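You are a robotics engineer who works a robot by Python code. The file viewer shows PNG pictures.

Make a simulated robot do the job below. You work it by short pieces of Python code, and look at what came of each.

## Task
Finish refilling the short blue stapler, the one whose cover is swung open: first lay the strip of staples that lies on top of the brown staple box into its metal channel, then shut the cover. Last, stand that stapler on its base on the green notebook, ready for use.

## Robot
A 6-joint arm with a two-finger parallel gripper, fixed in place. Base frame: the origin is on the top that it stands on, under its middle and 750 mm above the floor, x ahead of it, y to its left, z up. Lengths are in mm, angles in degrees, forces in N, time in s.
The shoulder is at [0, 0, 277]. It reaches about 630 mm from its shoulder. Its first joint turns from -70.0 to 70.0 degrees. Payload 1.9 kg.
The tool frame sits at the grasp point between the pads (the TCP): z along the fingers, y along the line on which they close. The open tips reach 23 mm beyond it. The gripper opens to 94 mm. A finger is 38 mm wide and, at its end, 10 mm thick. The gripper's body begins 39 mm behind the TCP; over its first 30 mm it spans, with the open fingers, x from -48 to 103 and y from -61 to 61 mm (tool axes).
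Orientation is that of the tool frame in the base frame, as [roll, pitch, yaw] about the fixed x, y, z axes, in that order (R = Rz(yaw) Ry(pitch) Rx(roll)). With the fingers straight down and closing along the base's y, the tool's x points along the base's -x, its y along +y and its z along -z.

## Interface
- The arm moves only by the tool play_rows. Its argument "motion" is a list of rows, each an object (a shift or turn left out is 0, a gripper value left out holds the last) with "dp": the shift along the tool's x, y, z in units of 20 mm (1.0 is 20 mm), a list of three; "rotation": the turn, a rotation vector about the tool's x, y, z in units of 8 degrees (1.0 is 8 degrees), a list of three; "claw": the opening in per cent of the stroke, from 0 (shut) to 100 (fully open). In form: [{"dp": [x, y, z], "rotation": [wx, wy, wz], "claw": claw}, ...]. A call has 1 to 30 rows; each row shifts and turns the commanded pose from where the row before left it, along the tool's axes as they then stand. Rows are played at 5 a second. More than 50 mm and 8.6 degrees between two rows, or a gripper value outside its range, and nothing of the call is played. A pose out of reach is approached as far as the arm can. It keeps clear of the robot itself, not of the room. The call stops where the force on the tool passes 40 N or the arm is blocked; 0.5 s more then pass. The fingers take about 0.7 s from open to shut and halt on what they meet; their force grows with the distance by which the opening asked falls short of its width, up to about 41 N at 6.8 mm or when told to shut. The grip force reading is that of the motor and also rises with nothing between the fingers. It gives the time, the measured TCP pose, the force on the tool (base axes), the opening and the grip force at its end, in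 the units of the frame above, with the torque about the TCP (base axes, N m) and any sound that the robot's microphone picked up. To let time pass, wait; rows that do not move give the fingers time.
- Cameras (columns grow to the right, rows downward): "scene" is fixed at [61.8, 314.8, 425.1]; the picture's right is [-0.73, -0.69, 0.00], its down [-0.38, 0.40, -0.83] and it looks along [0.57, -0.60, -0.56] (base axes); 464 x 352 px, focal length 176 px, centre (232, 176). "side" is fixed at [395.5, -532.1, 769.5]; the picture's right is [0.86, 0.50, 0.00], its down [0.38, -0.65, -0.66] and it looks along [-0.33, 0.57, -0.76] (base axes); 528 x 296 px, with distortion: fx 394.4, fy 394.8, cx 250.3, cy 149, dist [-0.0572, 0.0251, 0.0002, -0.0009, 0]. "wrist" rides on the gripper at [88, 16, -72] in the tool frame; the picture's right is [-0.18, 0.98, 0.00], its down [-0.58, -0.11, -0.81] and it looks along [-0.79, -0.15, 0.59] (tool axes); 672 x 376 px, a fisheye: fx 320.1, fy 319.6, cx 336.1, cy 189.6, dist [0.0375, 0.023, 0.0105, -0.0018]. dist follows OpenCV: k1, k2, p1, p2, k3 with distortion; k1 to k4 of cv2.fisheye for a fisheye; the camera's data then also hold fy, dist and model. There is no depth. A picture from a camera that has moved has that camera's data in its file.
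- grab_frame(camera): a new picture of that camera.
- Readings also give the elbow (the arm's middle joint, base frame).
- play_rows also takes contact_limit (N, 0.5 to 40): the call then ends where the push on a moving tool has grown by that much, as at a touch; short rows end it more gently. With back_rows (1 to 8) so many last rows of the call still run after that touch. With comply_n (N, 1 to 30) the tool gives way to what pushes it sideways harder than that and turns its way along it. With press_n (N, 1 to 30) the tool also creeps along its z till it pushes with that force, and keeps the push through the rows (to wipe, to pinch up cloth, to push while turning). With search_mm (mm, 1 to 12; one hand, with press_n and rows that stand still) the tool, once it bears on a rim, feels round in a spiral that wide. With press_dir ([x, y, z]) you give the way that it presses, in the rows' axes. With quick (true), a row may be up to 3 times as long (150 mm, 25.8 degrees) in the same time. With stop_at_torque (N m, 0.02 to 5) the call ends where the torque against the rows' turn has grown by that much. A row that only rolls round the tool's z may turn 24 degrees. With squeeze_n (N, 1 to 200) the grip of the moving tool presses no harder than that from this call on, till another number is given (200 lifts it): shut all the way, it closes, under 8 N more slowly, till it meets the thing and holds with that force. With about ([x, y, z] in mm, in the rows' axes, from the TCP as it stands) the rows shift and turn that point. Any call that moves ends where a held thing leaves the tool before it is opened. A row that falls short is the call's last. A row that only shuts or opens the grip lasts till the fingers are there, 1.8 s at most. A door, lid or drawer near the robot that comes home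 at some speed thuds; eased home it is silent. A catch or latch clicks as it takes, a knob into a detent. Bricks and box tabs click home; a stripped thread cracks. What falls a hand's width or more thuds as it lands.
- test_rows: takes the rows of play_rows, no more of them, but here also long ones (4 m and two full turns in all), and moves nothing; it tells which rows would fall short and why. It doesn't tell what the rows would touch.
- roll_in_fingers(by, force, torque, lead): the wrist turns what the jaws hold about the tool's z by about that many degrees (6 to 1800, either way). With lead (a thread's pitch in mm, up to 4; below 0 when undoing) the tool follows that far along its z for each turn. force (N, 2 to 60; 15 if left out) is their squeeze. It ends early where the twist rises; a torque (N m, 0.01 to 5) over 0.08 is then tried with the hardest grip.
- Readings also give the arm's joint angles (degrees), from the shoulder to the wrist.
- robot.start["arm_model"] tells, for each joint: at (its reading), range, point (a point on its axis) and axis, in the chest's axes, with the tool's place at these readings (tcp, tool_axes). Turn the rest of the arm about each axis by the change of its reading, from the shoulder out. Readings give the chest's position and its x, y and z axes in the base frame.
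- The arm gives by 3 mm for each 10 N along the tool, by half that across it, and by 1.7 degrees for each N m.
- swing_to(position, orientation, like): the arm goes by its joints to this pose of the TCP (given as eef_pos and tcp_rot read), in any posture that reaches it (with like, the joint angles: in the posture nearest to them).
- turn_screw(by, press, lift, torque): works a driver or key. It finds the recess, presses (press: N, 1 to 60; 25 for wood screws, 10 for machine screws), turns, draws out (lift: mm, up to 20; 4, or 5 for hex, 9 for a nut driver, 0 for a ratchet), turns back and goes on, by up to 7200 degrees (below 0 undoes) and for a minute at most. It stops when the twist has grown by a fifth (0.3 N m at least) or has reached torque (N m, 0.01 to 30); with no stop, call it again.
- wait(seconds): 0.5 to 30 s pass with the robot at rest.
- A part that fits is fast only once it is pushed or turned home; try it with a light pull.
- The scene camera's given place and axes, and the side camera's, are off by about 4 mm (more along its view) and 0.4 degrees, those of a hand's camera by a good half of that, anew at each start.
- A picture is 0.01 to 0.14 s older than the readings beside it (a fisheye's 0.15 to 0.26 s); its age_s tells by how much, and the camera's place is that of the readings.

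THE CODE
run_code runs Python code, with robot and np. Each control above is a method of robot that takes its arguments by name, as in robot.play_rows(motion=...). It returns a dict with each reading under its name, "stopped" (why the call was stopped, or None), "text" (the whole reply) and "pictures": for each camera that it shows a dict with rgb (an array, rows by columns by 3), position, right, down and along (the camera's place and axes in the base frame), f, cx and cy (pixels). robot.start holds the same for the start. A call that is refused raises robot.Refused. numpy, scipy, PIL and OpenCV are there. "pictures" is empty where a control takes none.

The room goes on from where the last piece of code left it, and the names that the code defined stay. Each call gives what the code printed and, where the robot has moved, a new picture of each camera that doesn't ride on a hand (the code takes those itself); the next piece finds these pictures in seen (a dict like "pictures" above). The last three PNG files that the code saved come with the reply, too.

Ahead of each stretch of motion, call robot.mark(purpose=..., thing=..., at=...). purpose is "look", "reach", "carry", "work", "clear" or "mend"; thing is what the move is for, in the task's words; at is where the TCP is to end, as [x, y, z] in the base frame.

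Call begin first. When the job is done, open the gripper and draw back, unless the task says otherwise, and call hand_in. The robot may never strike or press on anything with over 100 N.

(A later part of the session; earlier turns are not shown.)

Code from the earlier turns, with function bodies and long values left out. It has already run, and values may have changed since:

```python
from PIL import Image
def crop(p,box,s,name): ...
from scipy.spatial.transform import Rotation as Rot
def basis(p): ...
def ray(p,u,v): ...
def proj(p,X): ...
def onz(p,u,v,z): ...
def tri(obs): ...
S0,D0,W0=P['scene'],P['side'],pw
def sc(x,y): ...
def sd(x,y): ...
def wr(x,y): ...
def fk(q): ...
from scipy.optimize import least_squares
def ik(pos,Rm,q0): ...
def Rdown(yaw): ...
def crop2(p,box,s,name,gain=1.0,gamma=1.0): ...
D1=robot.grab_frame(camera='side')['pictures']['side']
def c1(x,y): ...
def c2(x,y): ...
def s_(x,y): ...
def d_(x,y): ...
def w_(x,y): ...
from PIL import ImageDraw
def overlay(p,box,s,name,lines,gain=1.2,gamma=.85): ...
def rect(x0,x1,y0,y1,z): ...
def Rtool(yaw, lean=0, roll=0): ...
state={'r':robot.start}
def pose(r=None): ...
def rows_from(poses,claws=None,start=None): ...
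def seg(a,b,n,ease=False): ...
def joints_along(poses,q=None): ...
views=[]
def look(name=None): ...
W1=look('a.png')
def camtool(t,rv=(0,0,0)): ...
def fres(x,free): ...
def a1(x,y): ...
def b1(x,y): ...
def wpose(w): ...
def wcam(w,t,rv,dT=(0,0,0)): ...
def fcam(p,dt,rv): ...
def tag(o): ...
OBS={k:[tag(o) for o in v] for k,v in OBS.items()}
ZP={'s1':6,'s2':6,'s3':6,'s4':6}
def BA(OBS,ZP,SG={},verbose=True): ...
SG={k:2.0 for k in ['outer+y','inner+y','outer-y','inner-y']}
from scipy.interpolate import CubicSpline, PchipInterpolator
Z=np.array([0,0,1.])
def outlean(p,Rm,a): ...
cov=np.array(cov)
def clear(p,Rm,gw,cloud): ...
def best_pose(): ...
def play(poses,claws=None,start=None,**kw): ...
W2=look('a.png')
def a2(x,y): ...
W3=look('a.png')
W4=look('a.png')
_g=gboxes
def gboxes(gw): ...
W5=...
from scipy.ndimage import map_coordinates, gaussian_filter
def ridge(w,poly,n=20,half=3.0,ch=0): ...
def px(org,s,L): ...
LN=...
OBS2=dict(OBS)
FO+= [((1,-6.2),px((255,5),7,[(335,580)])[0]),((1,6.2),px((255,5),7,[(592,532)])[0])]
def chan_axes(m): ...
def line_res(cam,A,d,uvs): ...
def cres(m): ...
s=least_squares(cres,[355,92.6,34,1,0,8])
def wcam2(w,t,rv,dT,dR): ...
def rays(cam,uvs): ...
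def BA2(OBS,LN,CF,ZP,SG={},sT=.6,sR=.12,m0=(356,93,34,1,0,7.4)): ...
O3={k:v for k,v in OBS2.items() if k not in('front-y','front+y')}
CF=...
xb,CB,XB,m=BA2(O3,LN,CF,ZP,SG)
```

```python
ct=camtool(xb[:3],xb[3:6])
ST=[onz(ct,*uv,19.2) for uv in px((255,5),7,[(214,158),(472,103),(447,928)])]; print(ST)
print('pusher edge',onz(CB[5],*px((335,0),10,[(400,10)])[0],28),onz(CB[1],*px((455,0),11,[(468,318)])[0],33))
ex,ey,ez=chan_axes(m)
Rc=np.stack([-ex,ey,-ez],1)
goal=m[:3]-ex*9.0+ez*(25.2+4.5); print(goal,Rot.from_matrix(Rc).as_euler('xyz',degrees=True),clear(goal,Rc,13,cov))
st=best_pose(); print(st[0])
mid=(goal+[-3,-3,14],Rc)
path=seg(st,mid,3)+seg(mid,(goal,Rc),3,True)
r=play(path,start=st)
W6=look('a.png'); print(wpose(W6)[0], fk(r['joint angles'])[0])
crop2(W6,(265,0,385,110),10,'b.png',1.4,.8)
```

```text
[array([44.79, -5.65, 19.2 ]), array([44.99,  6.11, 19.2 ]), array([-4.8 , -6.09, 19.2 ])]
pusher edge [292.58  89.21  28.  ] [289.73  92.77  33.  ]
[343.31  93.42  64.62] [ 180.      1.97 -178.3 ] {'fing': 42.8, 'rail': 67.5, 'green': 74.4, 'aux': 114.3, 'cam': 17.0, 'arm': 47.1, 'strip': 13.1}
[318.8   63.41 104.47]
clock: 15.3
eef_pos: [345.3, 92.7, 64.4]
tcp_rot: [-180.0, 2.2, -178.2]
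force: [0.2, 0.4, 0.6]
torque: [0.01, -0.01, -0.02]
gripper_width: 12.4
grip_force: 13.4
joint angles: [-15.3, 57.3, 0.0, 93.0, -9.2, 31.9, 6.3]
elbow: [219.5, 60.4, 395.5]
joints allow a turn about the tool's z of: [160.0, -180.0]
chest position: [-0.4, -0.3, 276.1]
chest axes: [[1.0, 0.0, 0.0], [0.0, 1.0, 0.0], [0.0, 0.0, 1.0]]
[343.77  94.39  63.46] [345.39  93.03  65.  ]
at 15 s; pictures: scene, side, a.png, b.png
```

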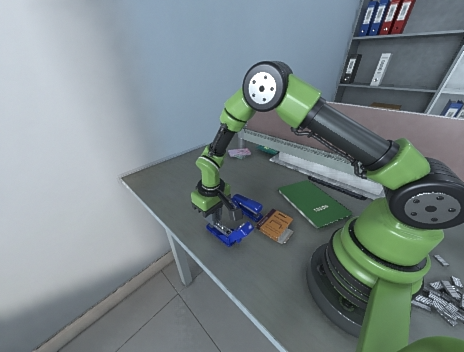

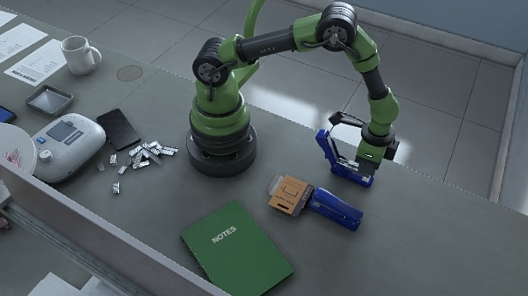

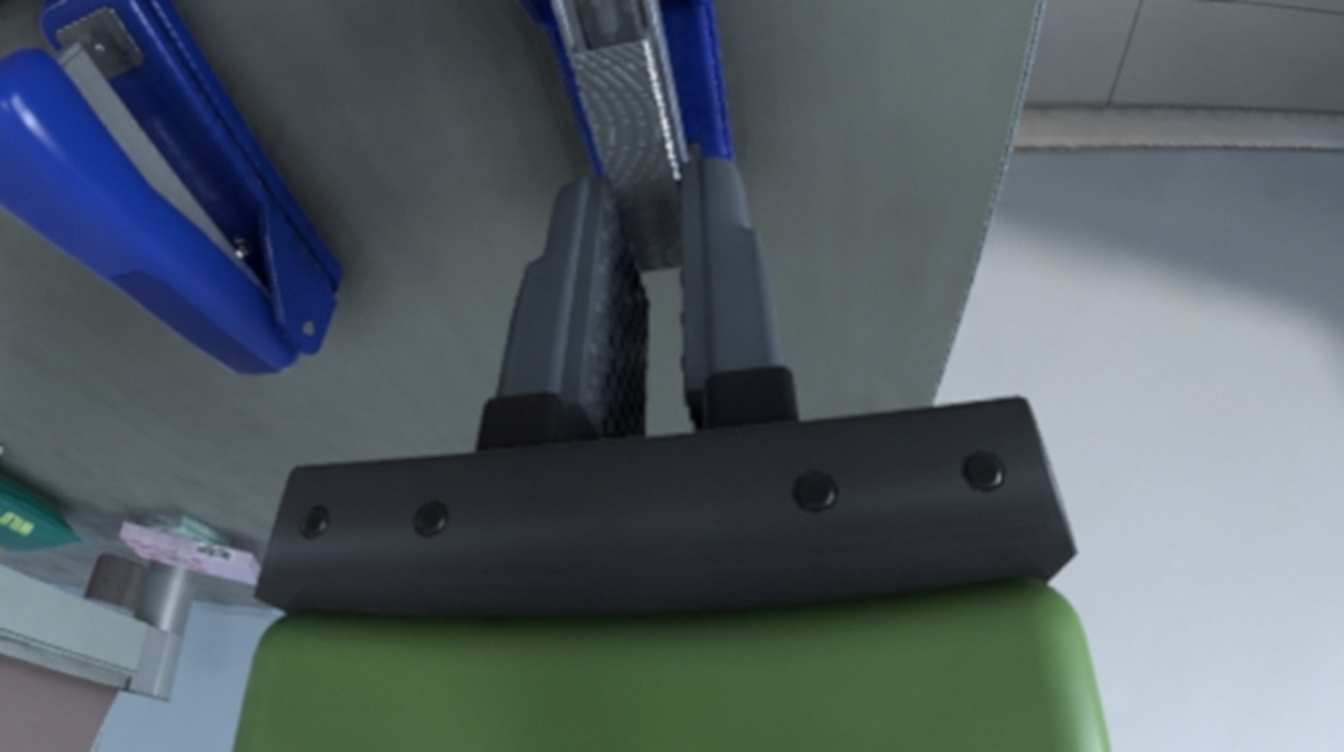

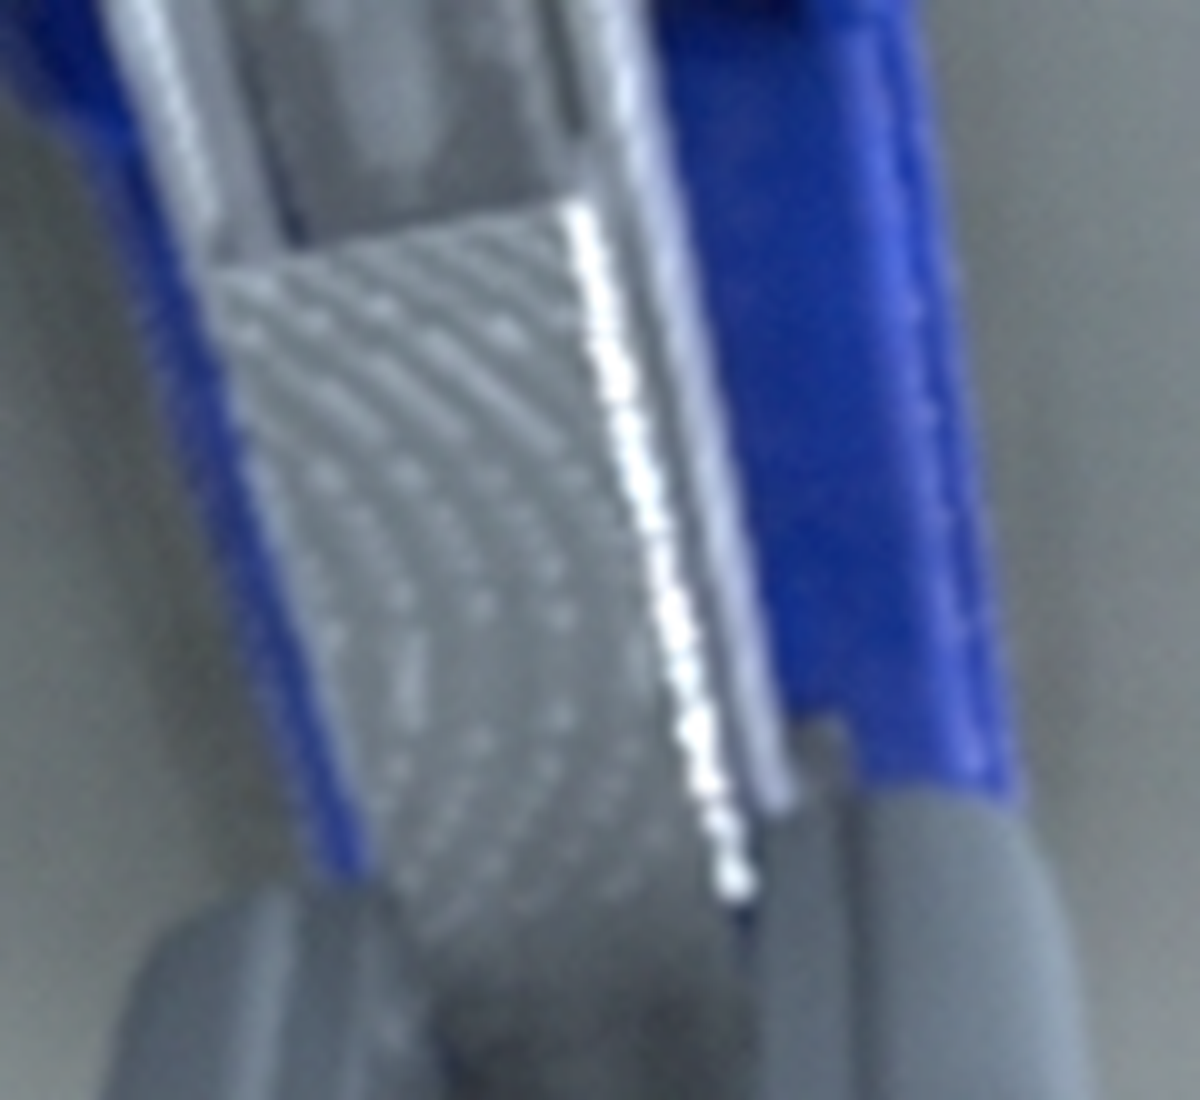

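```python
def rectify(w,z,xr=(62,-10),yr=(-16,20),res=.1,cam=None):
    cam=cam or ct
    xs=np.arange(xr[0],xr[1],-res); ys=np.arange(yr[0],yr[1],res); X,Y=np.meshgrid(xs,ys,indexing='ij')
    uv=proj(cam,np.stack([X.ravel(),Y.ravel(),np.full(X.size,z)],1))
    im=np.stack([map_coordinates(w['rgb'][...,c].astype(float),[uv[:,1],uv[:,0]],order=3,mode='constant') for c in range(3)],-1).reshape(X.shape+(3,))
    return xs,ys,im
def showrect(items,name,marks):
    ims=[]
    for (w,z),mk in zip(items,marks):
        xs,ys,im=rectify(w,z,res=.07); I=Image.fromarray((np.clip(im/255*1.4,0,1)**.8*255).astype(np.uint8)); dr=ImageDraw.Draw(I)
        for y in mk:
            c=(y-ys[0])/.07
            for r0 in range(0,I.height,40): dr.line([(c,r0),(c,r0+8)],fill='red')
        for x in range(60,-10,-10): dr.text((2,(xs[0]-x)/.07),str(x),fill='yellow')
        ims.append(I)
    c=Image.new('RGB',(sum(i.width for i in ims),ims[0].height)); o=0
    for i in ims: c.paste(i,(o,0)); o+=i.width
    c.save(name)
showrect([(W6,19.2),(W6,29.7)],'a.png',[(-6.2,6.2),(-7.24,7.24)])
try:
    import matplotlib; matplotlib.use('Agg'); import matplotlib.pyplot as plt
    fig,ax=plt.subplots(2,1,figsize=(13,9))
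    xs,ys,im=rectify(W6,29.7)
    for a,b in [(53,48),(48,44),(38,32),(30,24),(24,18)]:
        k=(xs<a)&(xs>b); ax[0].plot(ys,im[k,:,0].mean(0),label=f'{a}-{b}')
    xs,ys,im=rectify(W4,19.2)
    for a,b in [(43,38),(36,30),(28,22)]:
        k=(xs<a)&(xs>b); ax[1].plot(ys,im[k,:,2].mean(0),label=f'W4 {a}-{b}')
    xs,ys,im=rectify(W5,19.2)
    for a,b in [(43,38),(36,30),(28,22)]:
        k=(xs<a)&(xs>b); ax[1].plot(ys,im[k,:,2].mean(0),'--',label=f'W5 {a}-{b}')
    for a in ax: a.legend(); a.set_xlim(-11,11); a.set_xticks(range(-11,12)); a.grid()
    plt.tight_layout(); plt.savefig('b.png',dpi=90); plt.close()
except Exception as e: print(e)
```

```text
No module named 'matplotlib'
at 15 s; pictures: a.png
```

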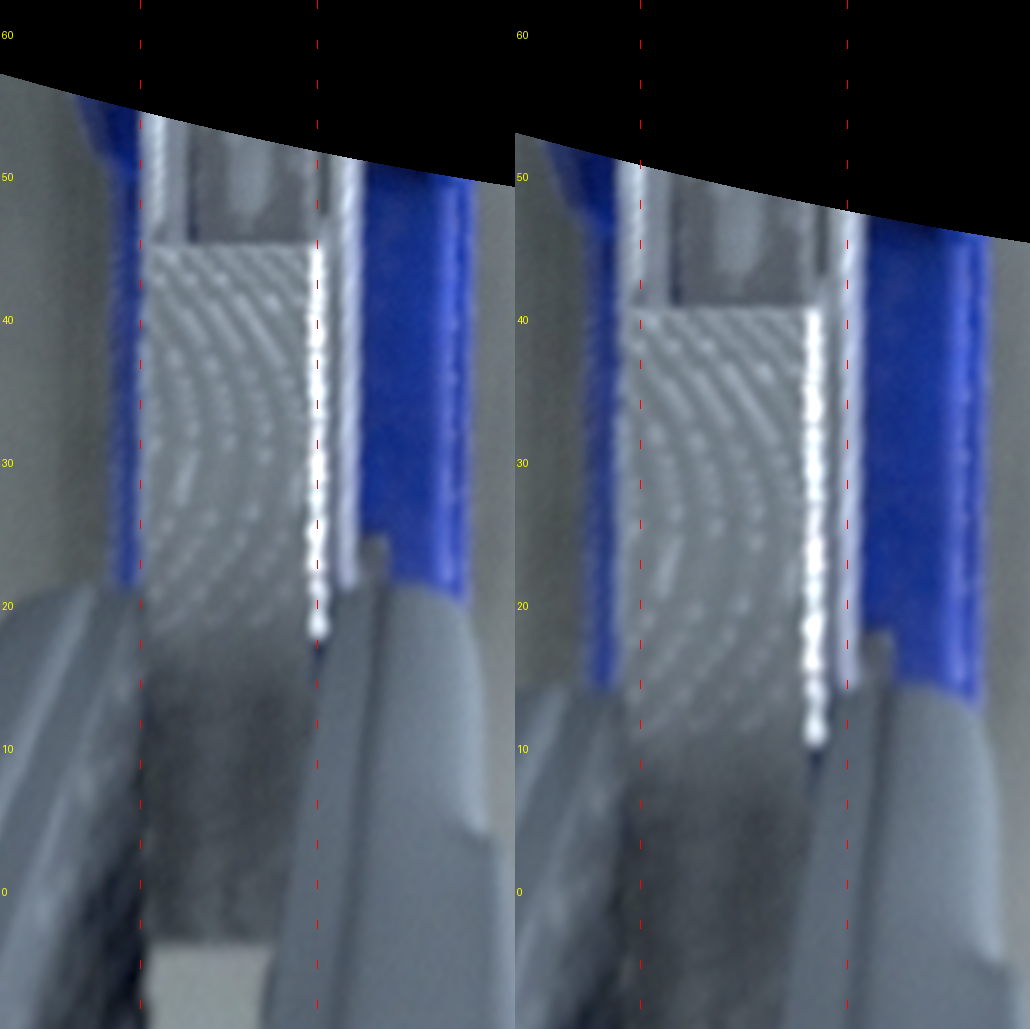

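```python
def plot(curves,name,xl=(-11,11),size=(1400,520),im=None,oy=0):
    I=im or Image.new('RGB',(size[0],size[1]*2),'white'); dr=ImageDraw.Draw(I); cols=['red','green','blue','black','orange','purple']
    fx=lambda y:(y-xl[0])/(xl[1]-xl[0])*size[0]
    for y in range(xl[0],xl[1]+1): dr.line([(fx(y),oy),(fx(y),oy+size[1])],fill=(200,200,200)); dr.text((fx(y)+2,oy+size[1]-14),str(y),fill='black')
    for i,(lab,ys,v) in enumerate(curves):
        dr.line([(fx(a),oy+size[1]-20-b*1.9) for a,b in zip(ys,v)],fill=cols[i%6],width=2); dr.text((5,oy+5+12*i),lab,fill=cols[i%6])
    I.save(name); return I
def prof(w,z,bands,ch=0):
    xs,ys,im=rectify(w,z,res=.05); return [(f'{a}-{b}',ys,im[(xs<a)&(xs>b),:,ch].mean(0)) for a,b in bands]
I=plot(prof(W6,29.7,[(47,44),(38,32),(30,24),(24,19)]),'a.png')
plot(prof(W4,19.2,[(43,36),(30,23)],2)+prof(W5,19.2,[(43,36),(30,23)],2)+prof(W6,19.2,[(43,36),(30,23)],2),'a.png',im=I,oy=520)
```

```text
at 15 s; pictures: a.png
```

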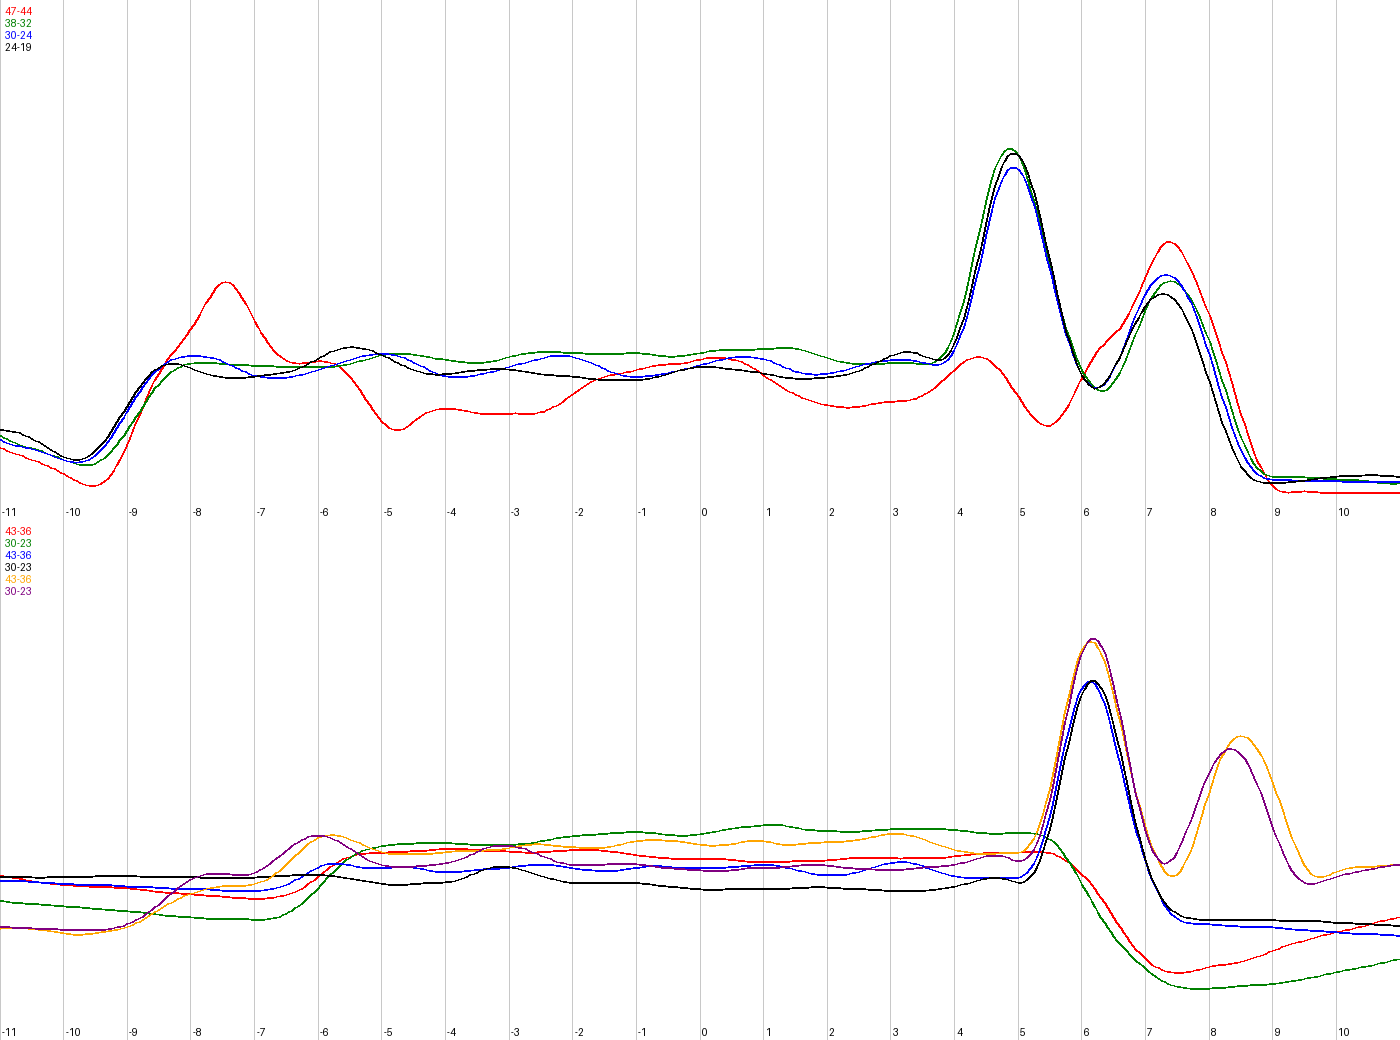

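```python
def step(dp,rot=(0,0,0),n=2,claw=None,hold=0,**kw):
    rows=[{'dp':[float(a)/20/n for a in dp],'rotation':[float(a)/8/n for a in rot]} for i in range(n)]+[{} for i in range(hold)]
    if claw is not None: rows[0]['claw']=claw
    r=robot.play_rows(motion=rows,**kw); state['r']=r; print(r['text']); return r
r=step((3.3,-0.65,3.0),(0,0,.5),n=2,contact_limit=2.5)
W7=look(); print(wpose(W7)[0], fk(r['joint angles'])[0])
crop2(W7,(265,0,385,110),10,'b.png',1.4,.8)
I=plot(prof(W7,26.7,[(48,45),(38,32),(30,24),(24,19)]),'a.png')
plot(prof(W6,19.2,[(43,36),(30,23)],2)+prof(W7,19.2,[(43,36),(30,23)],2),'a.png',im=I,oy=520)
```

```text
clock: 16.2
eef_pos: [343.1, 91.9, 62.2]
tcp_rot: [179.9, 2.2, -178.7]
force: [-0.2, 0.6, 0.2]
torque: [0.0, 0.01, 0.01]
gripper_width: 12.4
grip_force: 13.2
joint angles: [-15.2, 57.4, 0.0, 94.2, -8.8, 30.3, 7.2]
elbow: [220.4, 59.5, 394.8]
joints allow a turn about the tool's z of: [160.0, -180.0]
chest position: [-0.4, -0.3, 276.1]
chest axes: [[1.0, 0.0, 0.0], [0.0, 1.0, 0.0], [0.0, 0.0, 1.0]]
[340.37  92.49  60.94] [342.33  91.58  61.89]
at 16 s; pictures: scene, side, b.png, a.png
```

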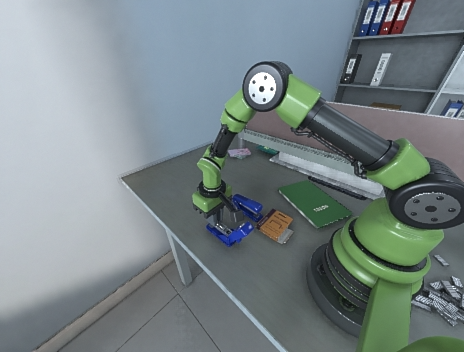

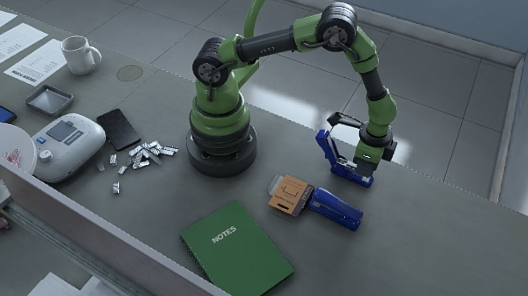

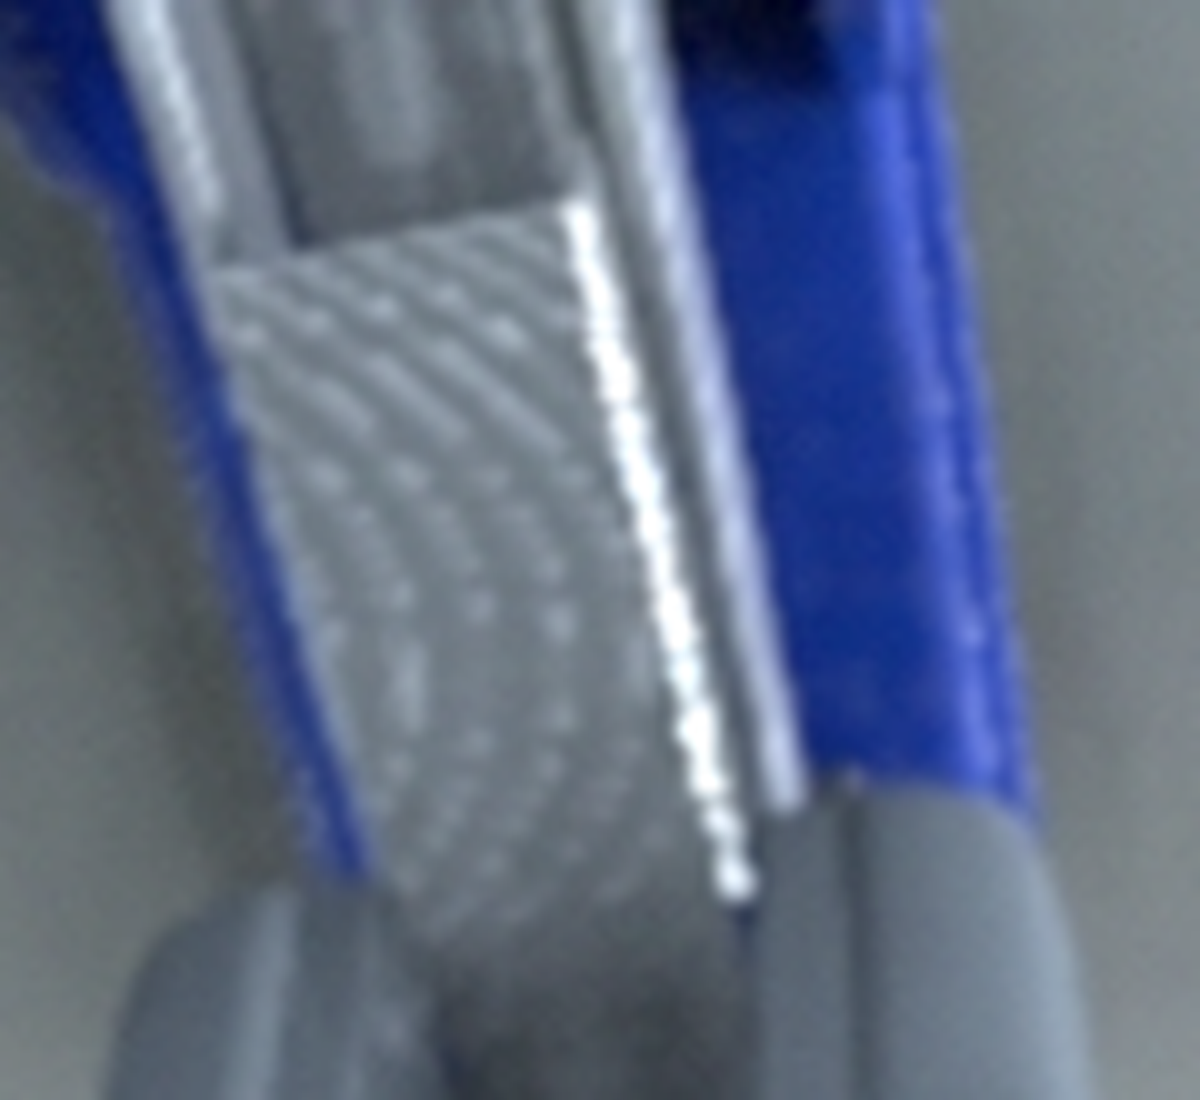

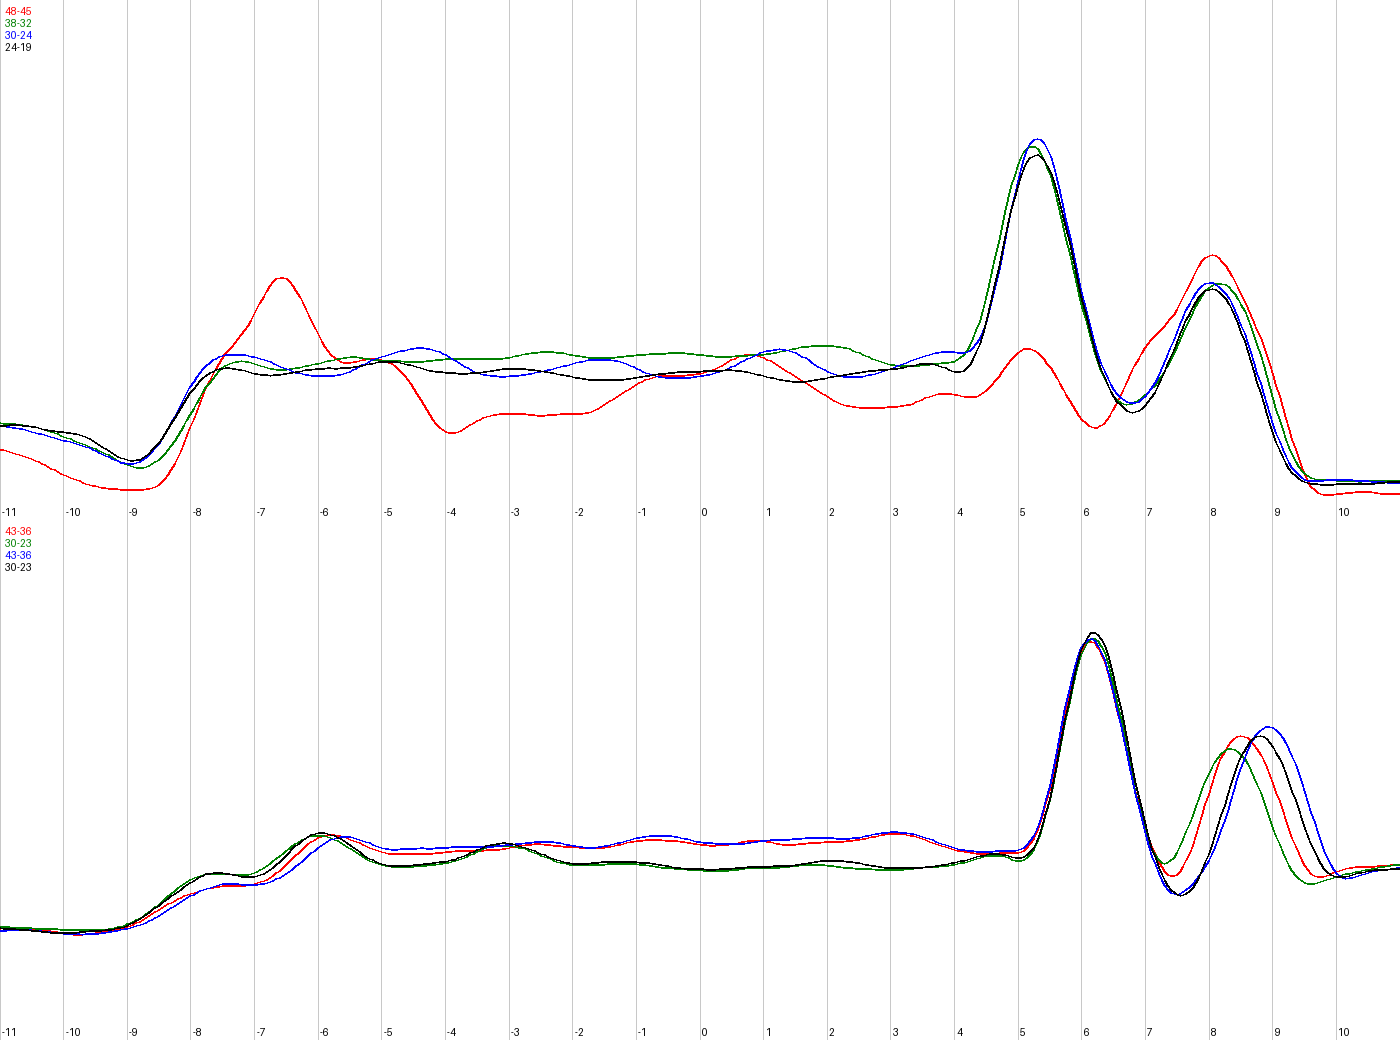

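```python
r=step((0,0.1,4.0),(0,0,0),n=6,hold=3,contact_limit=2.0)
W8=look(); print(wpose(W8)[0], fk(r['joint angles'])[0])
crop2(W8,(265,0,385,110),10,'b.png',1.4,.8)
I=plot(prof(W8,23,[(50,46.5),(38,32),(30,24),(24,19)]),'a.png')
plot(prof(W7,19.2,[(43,36),(30,23)],2)+prof(W8,19.2,[(43,36),(30,23)],2),'a.png',im=I,oy=520)
```

```text
clock: 18.2
eef_pos: [342.7, 92.3, 57.6]
tcp_rot: [180.0, 2.2, -178.8]
force: [-0.5, -0.1, 0.8]
mean force: [0.06, -0.31, 2.06]
torque: [0.01, 0.04, -0.01]
gripper_width: 12.4
grip_force: 13.1
joint angles: [-15.2, 58.1, 0.0, 94.0, -8.7, 29.8, 7.4]
elbow: [224.4, 63.0, 391.7]
joints allow a turn about the tool's z of: [160.0, -180.0]
chest position: [-0.4, -0.3, 276.1]
chest axes: [[1.0, 0.0, 0.0], [0.0, 1.0, 0.0], [0.0, 0.0, 1.0]]
stopped in row 8: the force on the tool changed by as much as was asked; the commanded pose now lies on the row's line, as far along as the tool got
[342.    91.59  57.33] [342.1   91.5   58.05]
at 18 s; pictures: scene, side, b.png, a.png
```

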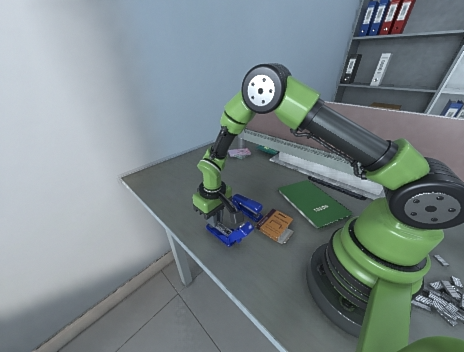

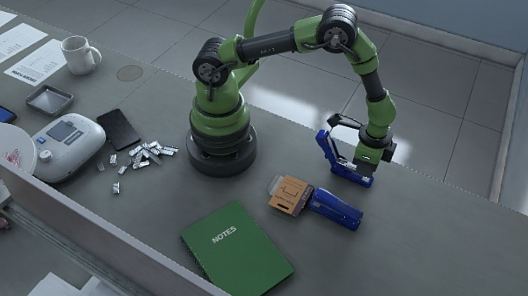

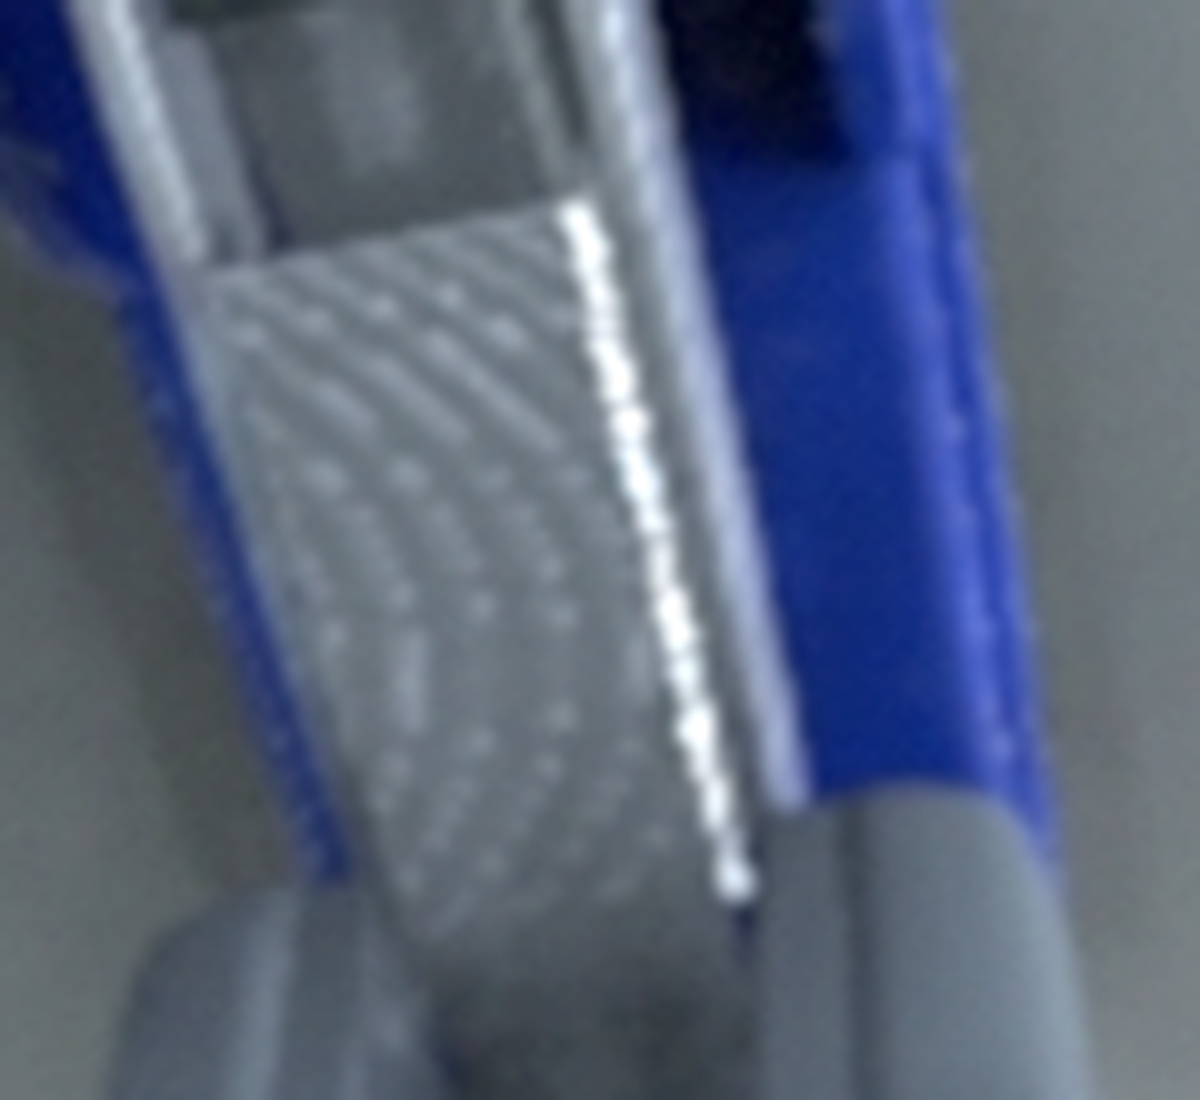

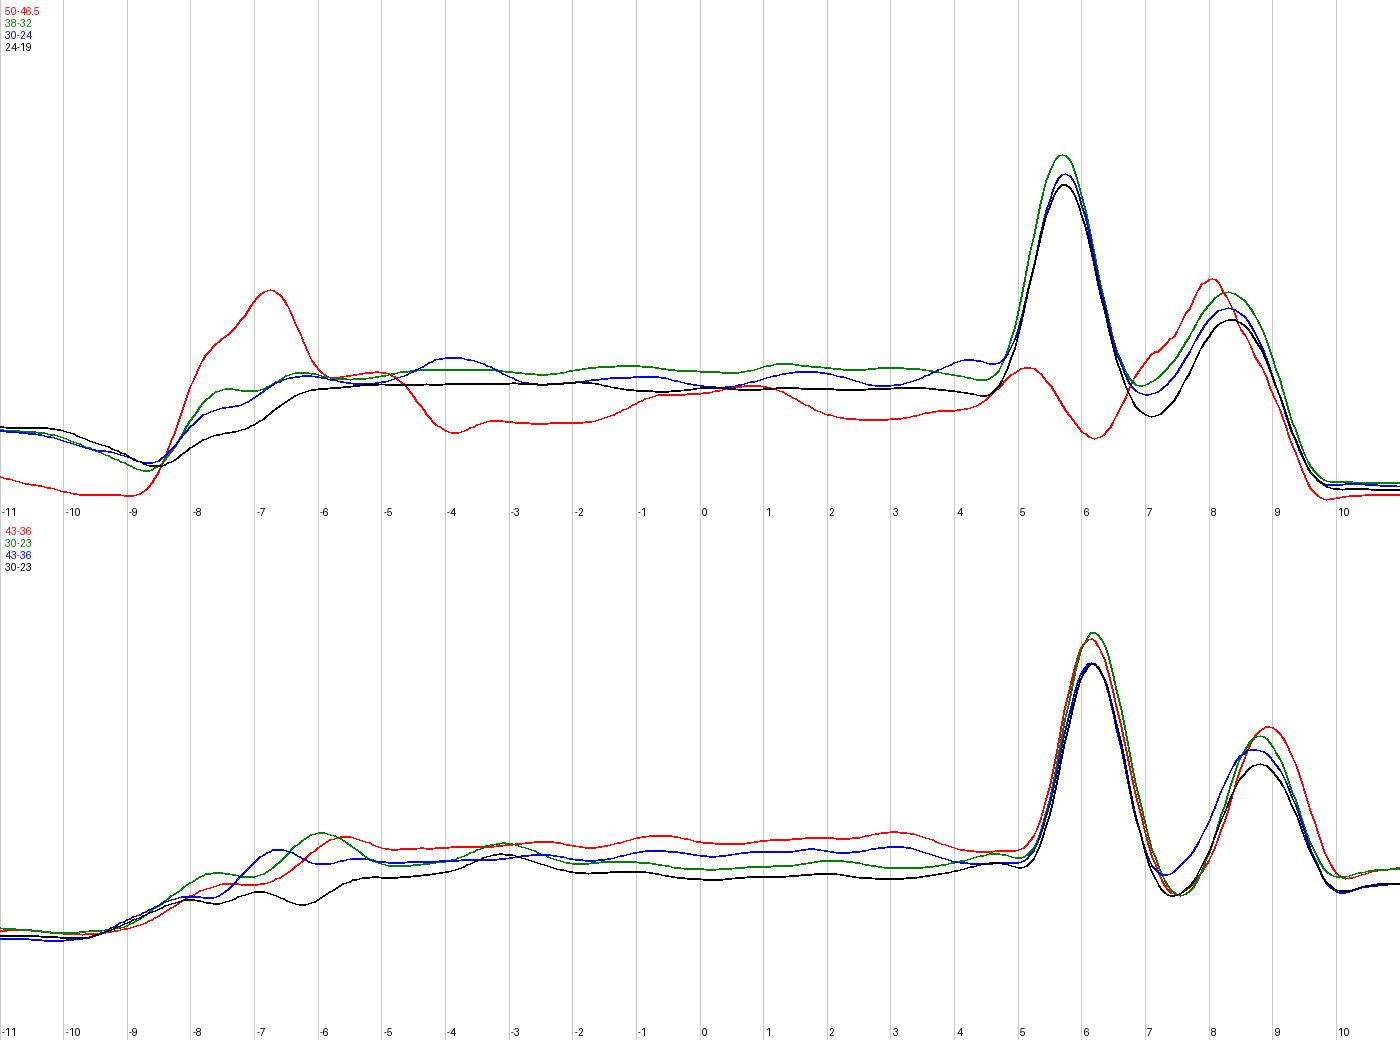

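```python
robot.mark(purpose='clear',thing='strip of staples',at=[342,92,58])
r=robot.play_rows(motion=[{'claw':22},{}]); state['r']=r; print(r['text'])
W9=look('a.png'); print(wpose(W9)[0], fk(r['joint angles'])[0])
crop2(W9,(255,0,395,160),7,'b.png',1.5,.8)
```

```text
clock: 19.0
eef_pos: [342.7, 92.3, 57.6]
tcp_rot: [180.0, 2.2, -178.8]
force: [0.2, -0.5, -0.3]
mean force: [-0.16, -0.25, 0.01]
torque: [-0.03, 0.02, 0.01]
gripper_width: 20.5
grip_force: 0.1
joint angles: [-15.2, 58.1, 0.0, 94.0, -8.7, 29.8, 7.4]
elbow: [224.4, 63.0, 391.7]
joints allow a turn about the tool's z of: [160.0, -180.0]
chest position: [-0.4, -0.3, 276.1]
chest axes: [[1.0, 0.0, 0.0], [0.0, 1.0, 0.0], [0.0, 0.0, 1.0]]
[342.    91.59  57.33] [342.1   91.5   58.05]
at 19 s; pictures: scene, side, a.png, b.png
```

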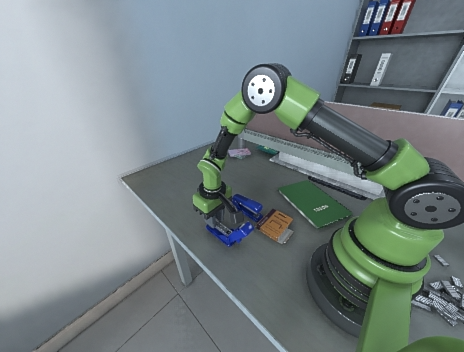

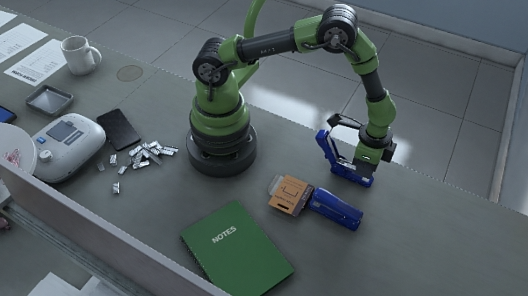

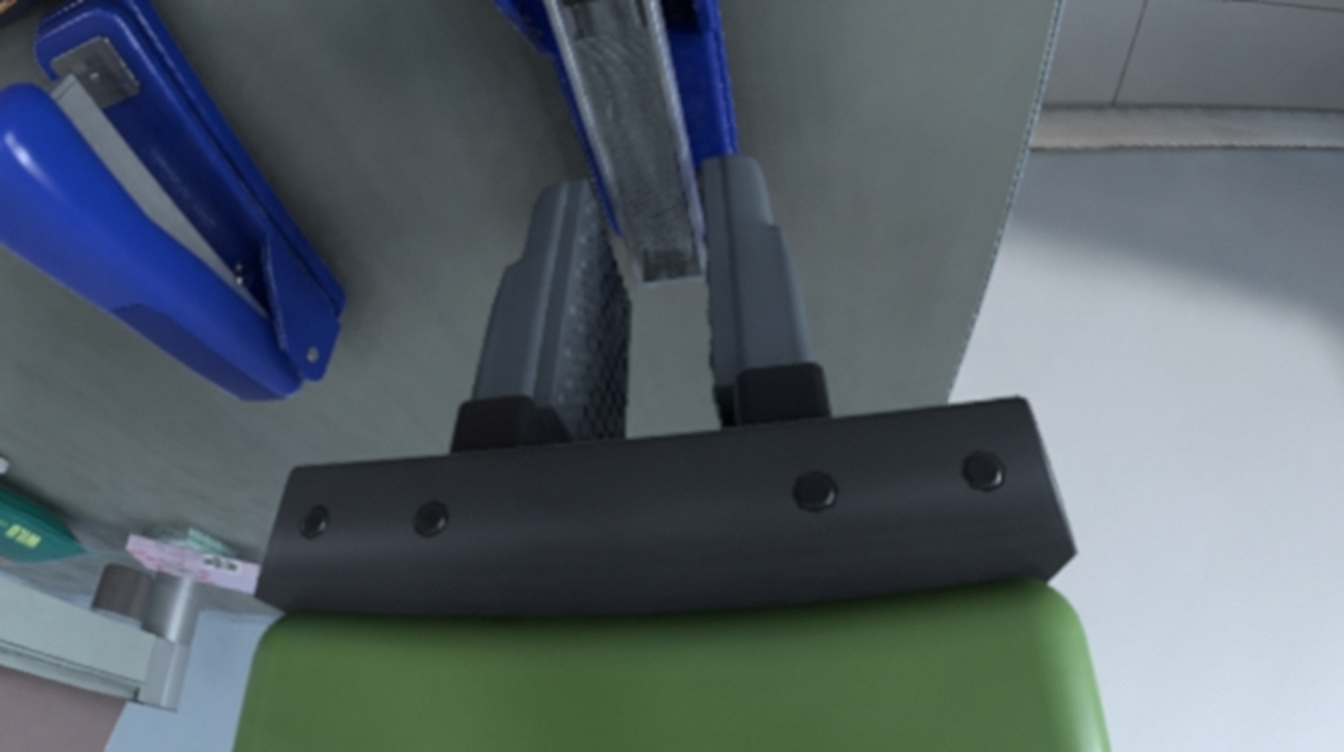

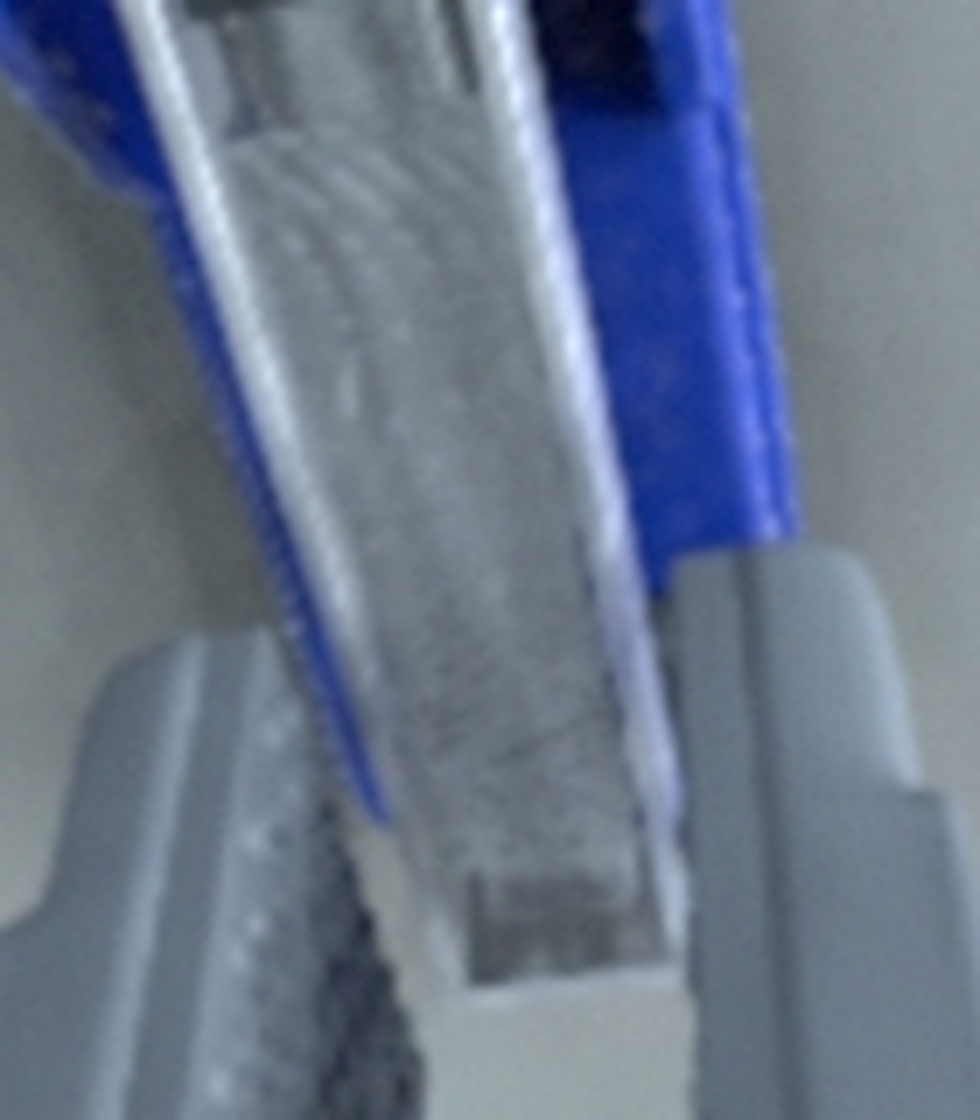

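```python
def onx(cam,u,v,x):
    o,d=ray(cam,u,v); return o+d*(x-o[0])/d[0]
print('rear',onx(ct,*px((255,0),7,[(240,142)])[0],44.9),'front',onx(ct,*px((255,0),7,[(560,873)])[0],-4.8))
print('front wall',onz(ct,*px((255,0),7,[(570,985)])[0],23))
xs,ys,im=rectify(W9,25.5,res=.07,xr=(58,-16)); Image.fromarray((np.clip(im/255*1.6,0,1)**.8*255).astype(np.uint8)).save('a.png')
HD=1.3; EX=np.array([np.cos(np.radians(HD)),np.sin(np.radians(HD)),0]); EY=np.array([-EX[1],EX[0],0])
HG=np.array([274,90.7,28.3])
st=best_pose(); x0,y0,z0=st[0]
key=np.array([[x0,y0,z0,-2.2],[x0,y0,70,-1.8],[330,91.8,102,0],[296,91.2,132,2],[252,90.4,143,4],[208,89.5,142,5],[185,89,128,5],[183,89,106,5]])
tt=np.array([0,1,2.5,4,5.5,7,8.5,10]); f=PchipInterpolator(tt,key)
path=[]
for t in np.arange(1,11):
    x,y,z,a=f(t); path.append((np.array([x,y,z]),Rtool(180+HD,a)))
gboxes=_g
print([min(clear(p,Rm,10,cov).values()) for p,Rm in path]); joints_along(path)
print(robot.test_rows(motion=rows_from(path,start=st))['text'])
# cover outline in its mid plane, from the side and first wrist views
L=[(np.array([HG+EY*s+EX*a+Z*b for a,b in [(0,0),(-42,75),(-62,67),(-15,-6),(0,0)]]),'red') for s in (-14.5,14.5)]
overlay(dict(CB['side'],rgb=D1['rgb']),(308,122,382,194),12,'b.png',L,1.5,.7)
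overlay(CB[1],(390,0,520,160),6,'c.png',L,1.3,.8)
```

```text
rear [44.9  -5.02 24.34] front [-4.8   0.67 25.72]
front wall [-11.67   0.01  23.  ]
[22.6, 45.1, 46.8, 37.8, 20.4, 15.1, 14.2, 14.2, 10.0, 9.5]
[342.35  91.94  70.  ] [-15.23  56.13   0.    94.01  -9.23  32.58   6.41] 0.0
[335.89  91.87  90.84] [-15.37  52.02   0.    95.86  -9.68  36.48   4.98] 0.0
[321.34  91.66 113.17] [-15.83  46.73   0.    99.88  -9.88  39.47   4.11] 0.0
[296.   91.2 132. ] [-16.83  40.61   0.   106.94  -9.34  39.9    4.44] 0.0
[267.08  90.68 141.34] [-18.16  35.73   0.   114.59  -8.01  38.26   5.45] 0.0
[236.31  90.09 142.88] [-19.92  32.04   0.   122.88  -5.78  33.99   7.34] 0.0
[208.   89.5 142. ] [-21.98  29.24   0.   130.51  -3.17  28.93   9.45] 0.0
[189.27  89.08 134.03] [-23.68  29.25   0.   135.89  -0.02  22.63  11.21] 0.0
[183.94  89.   121.69] [-24.23  31.94   0.   137.59   3.04  17.56  11.22] 0.0
[183.  89. 106.] [-24.33  36.     0.   137.9    7.29  12.56   9.54] 0.0
every row is in reach
at 19 s; pictures: scene, side, a.png, b.png, c.png
```

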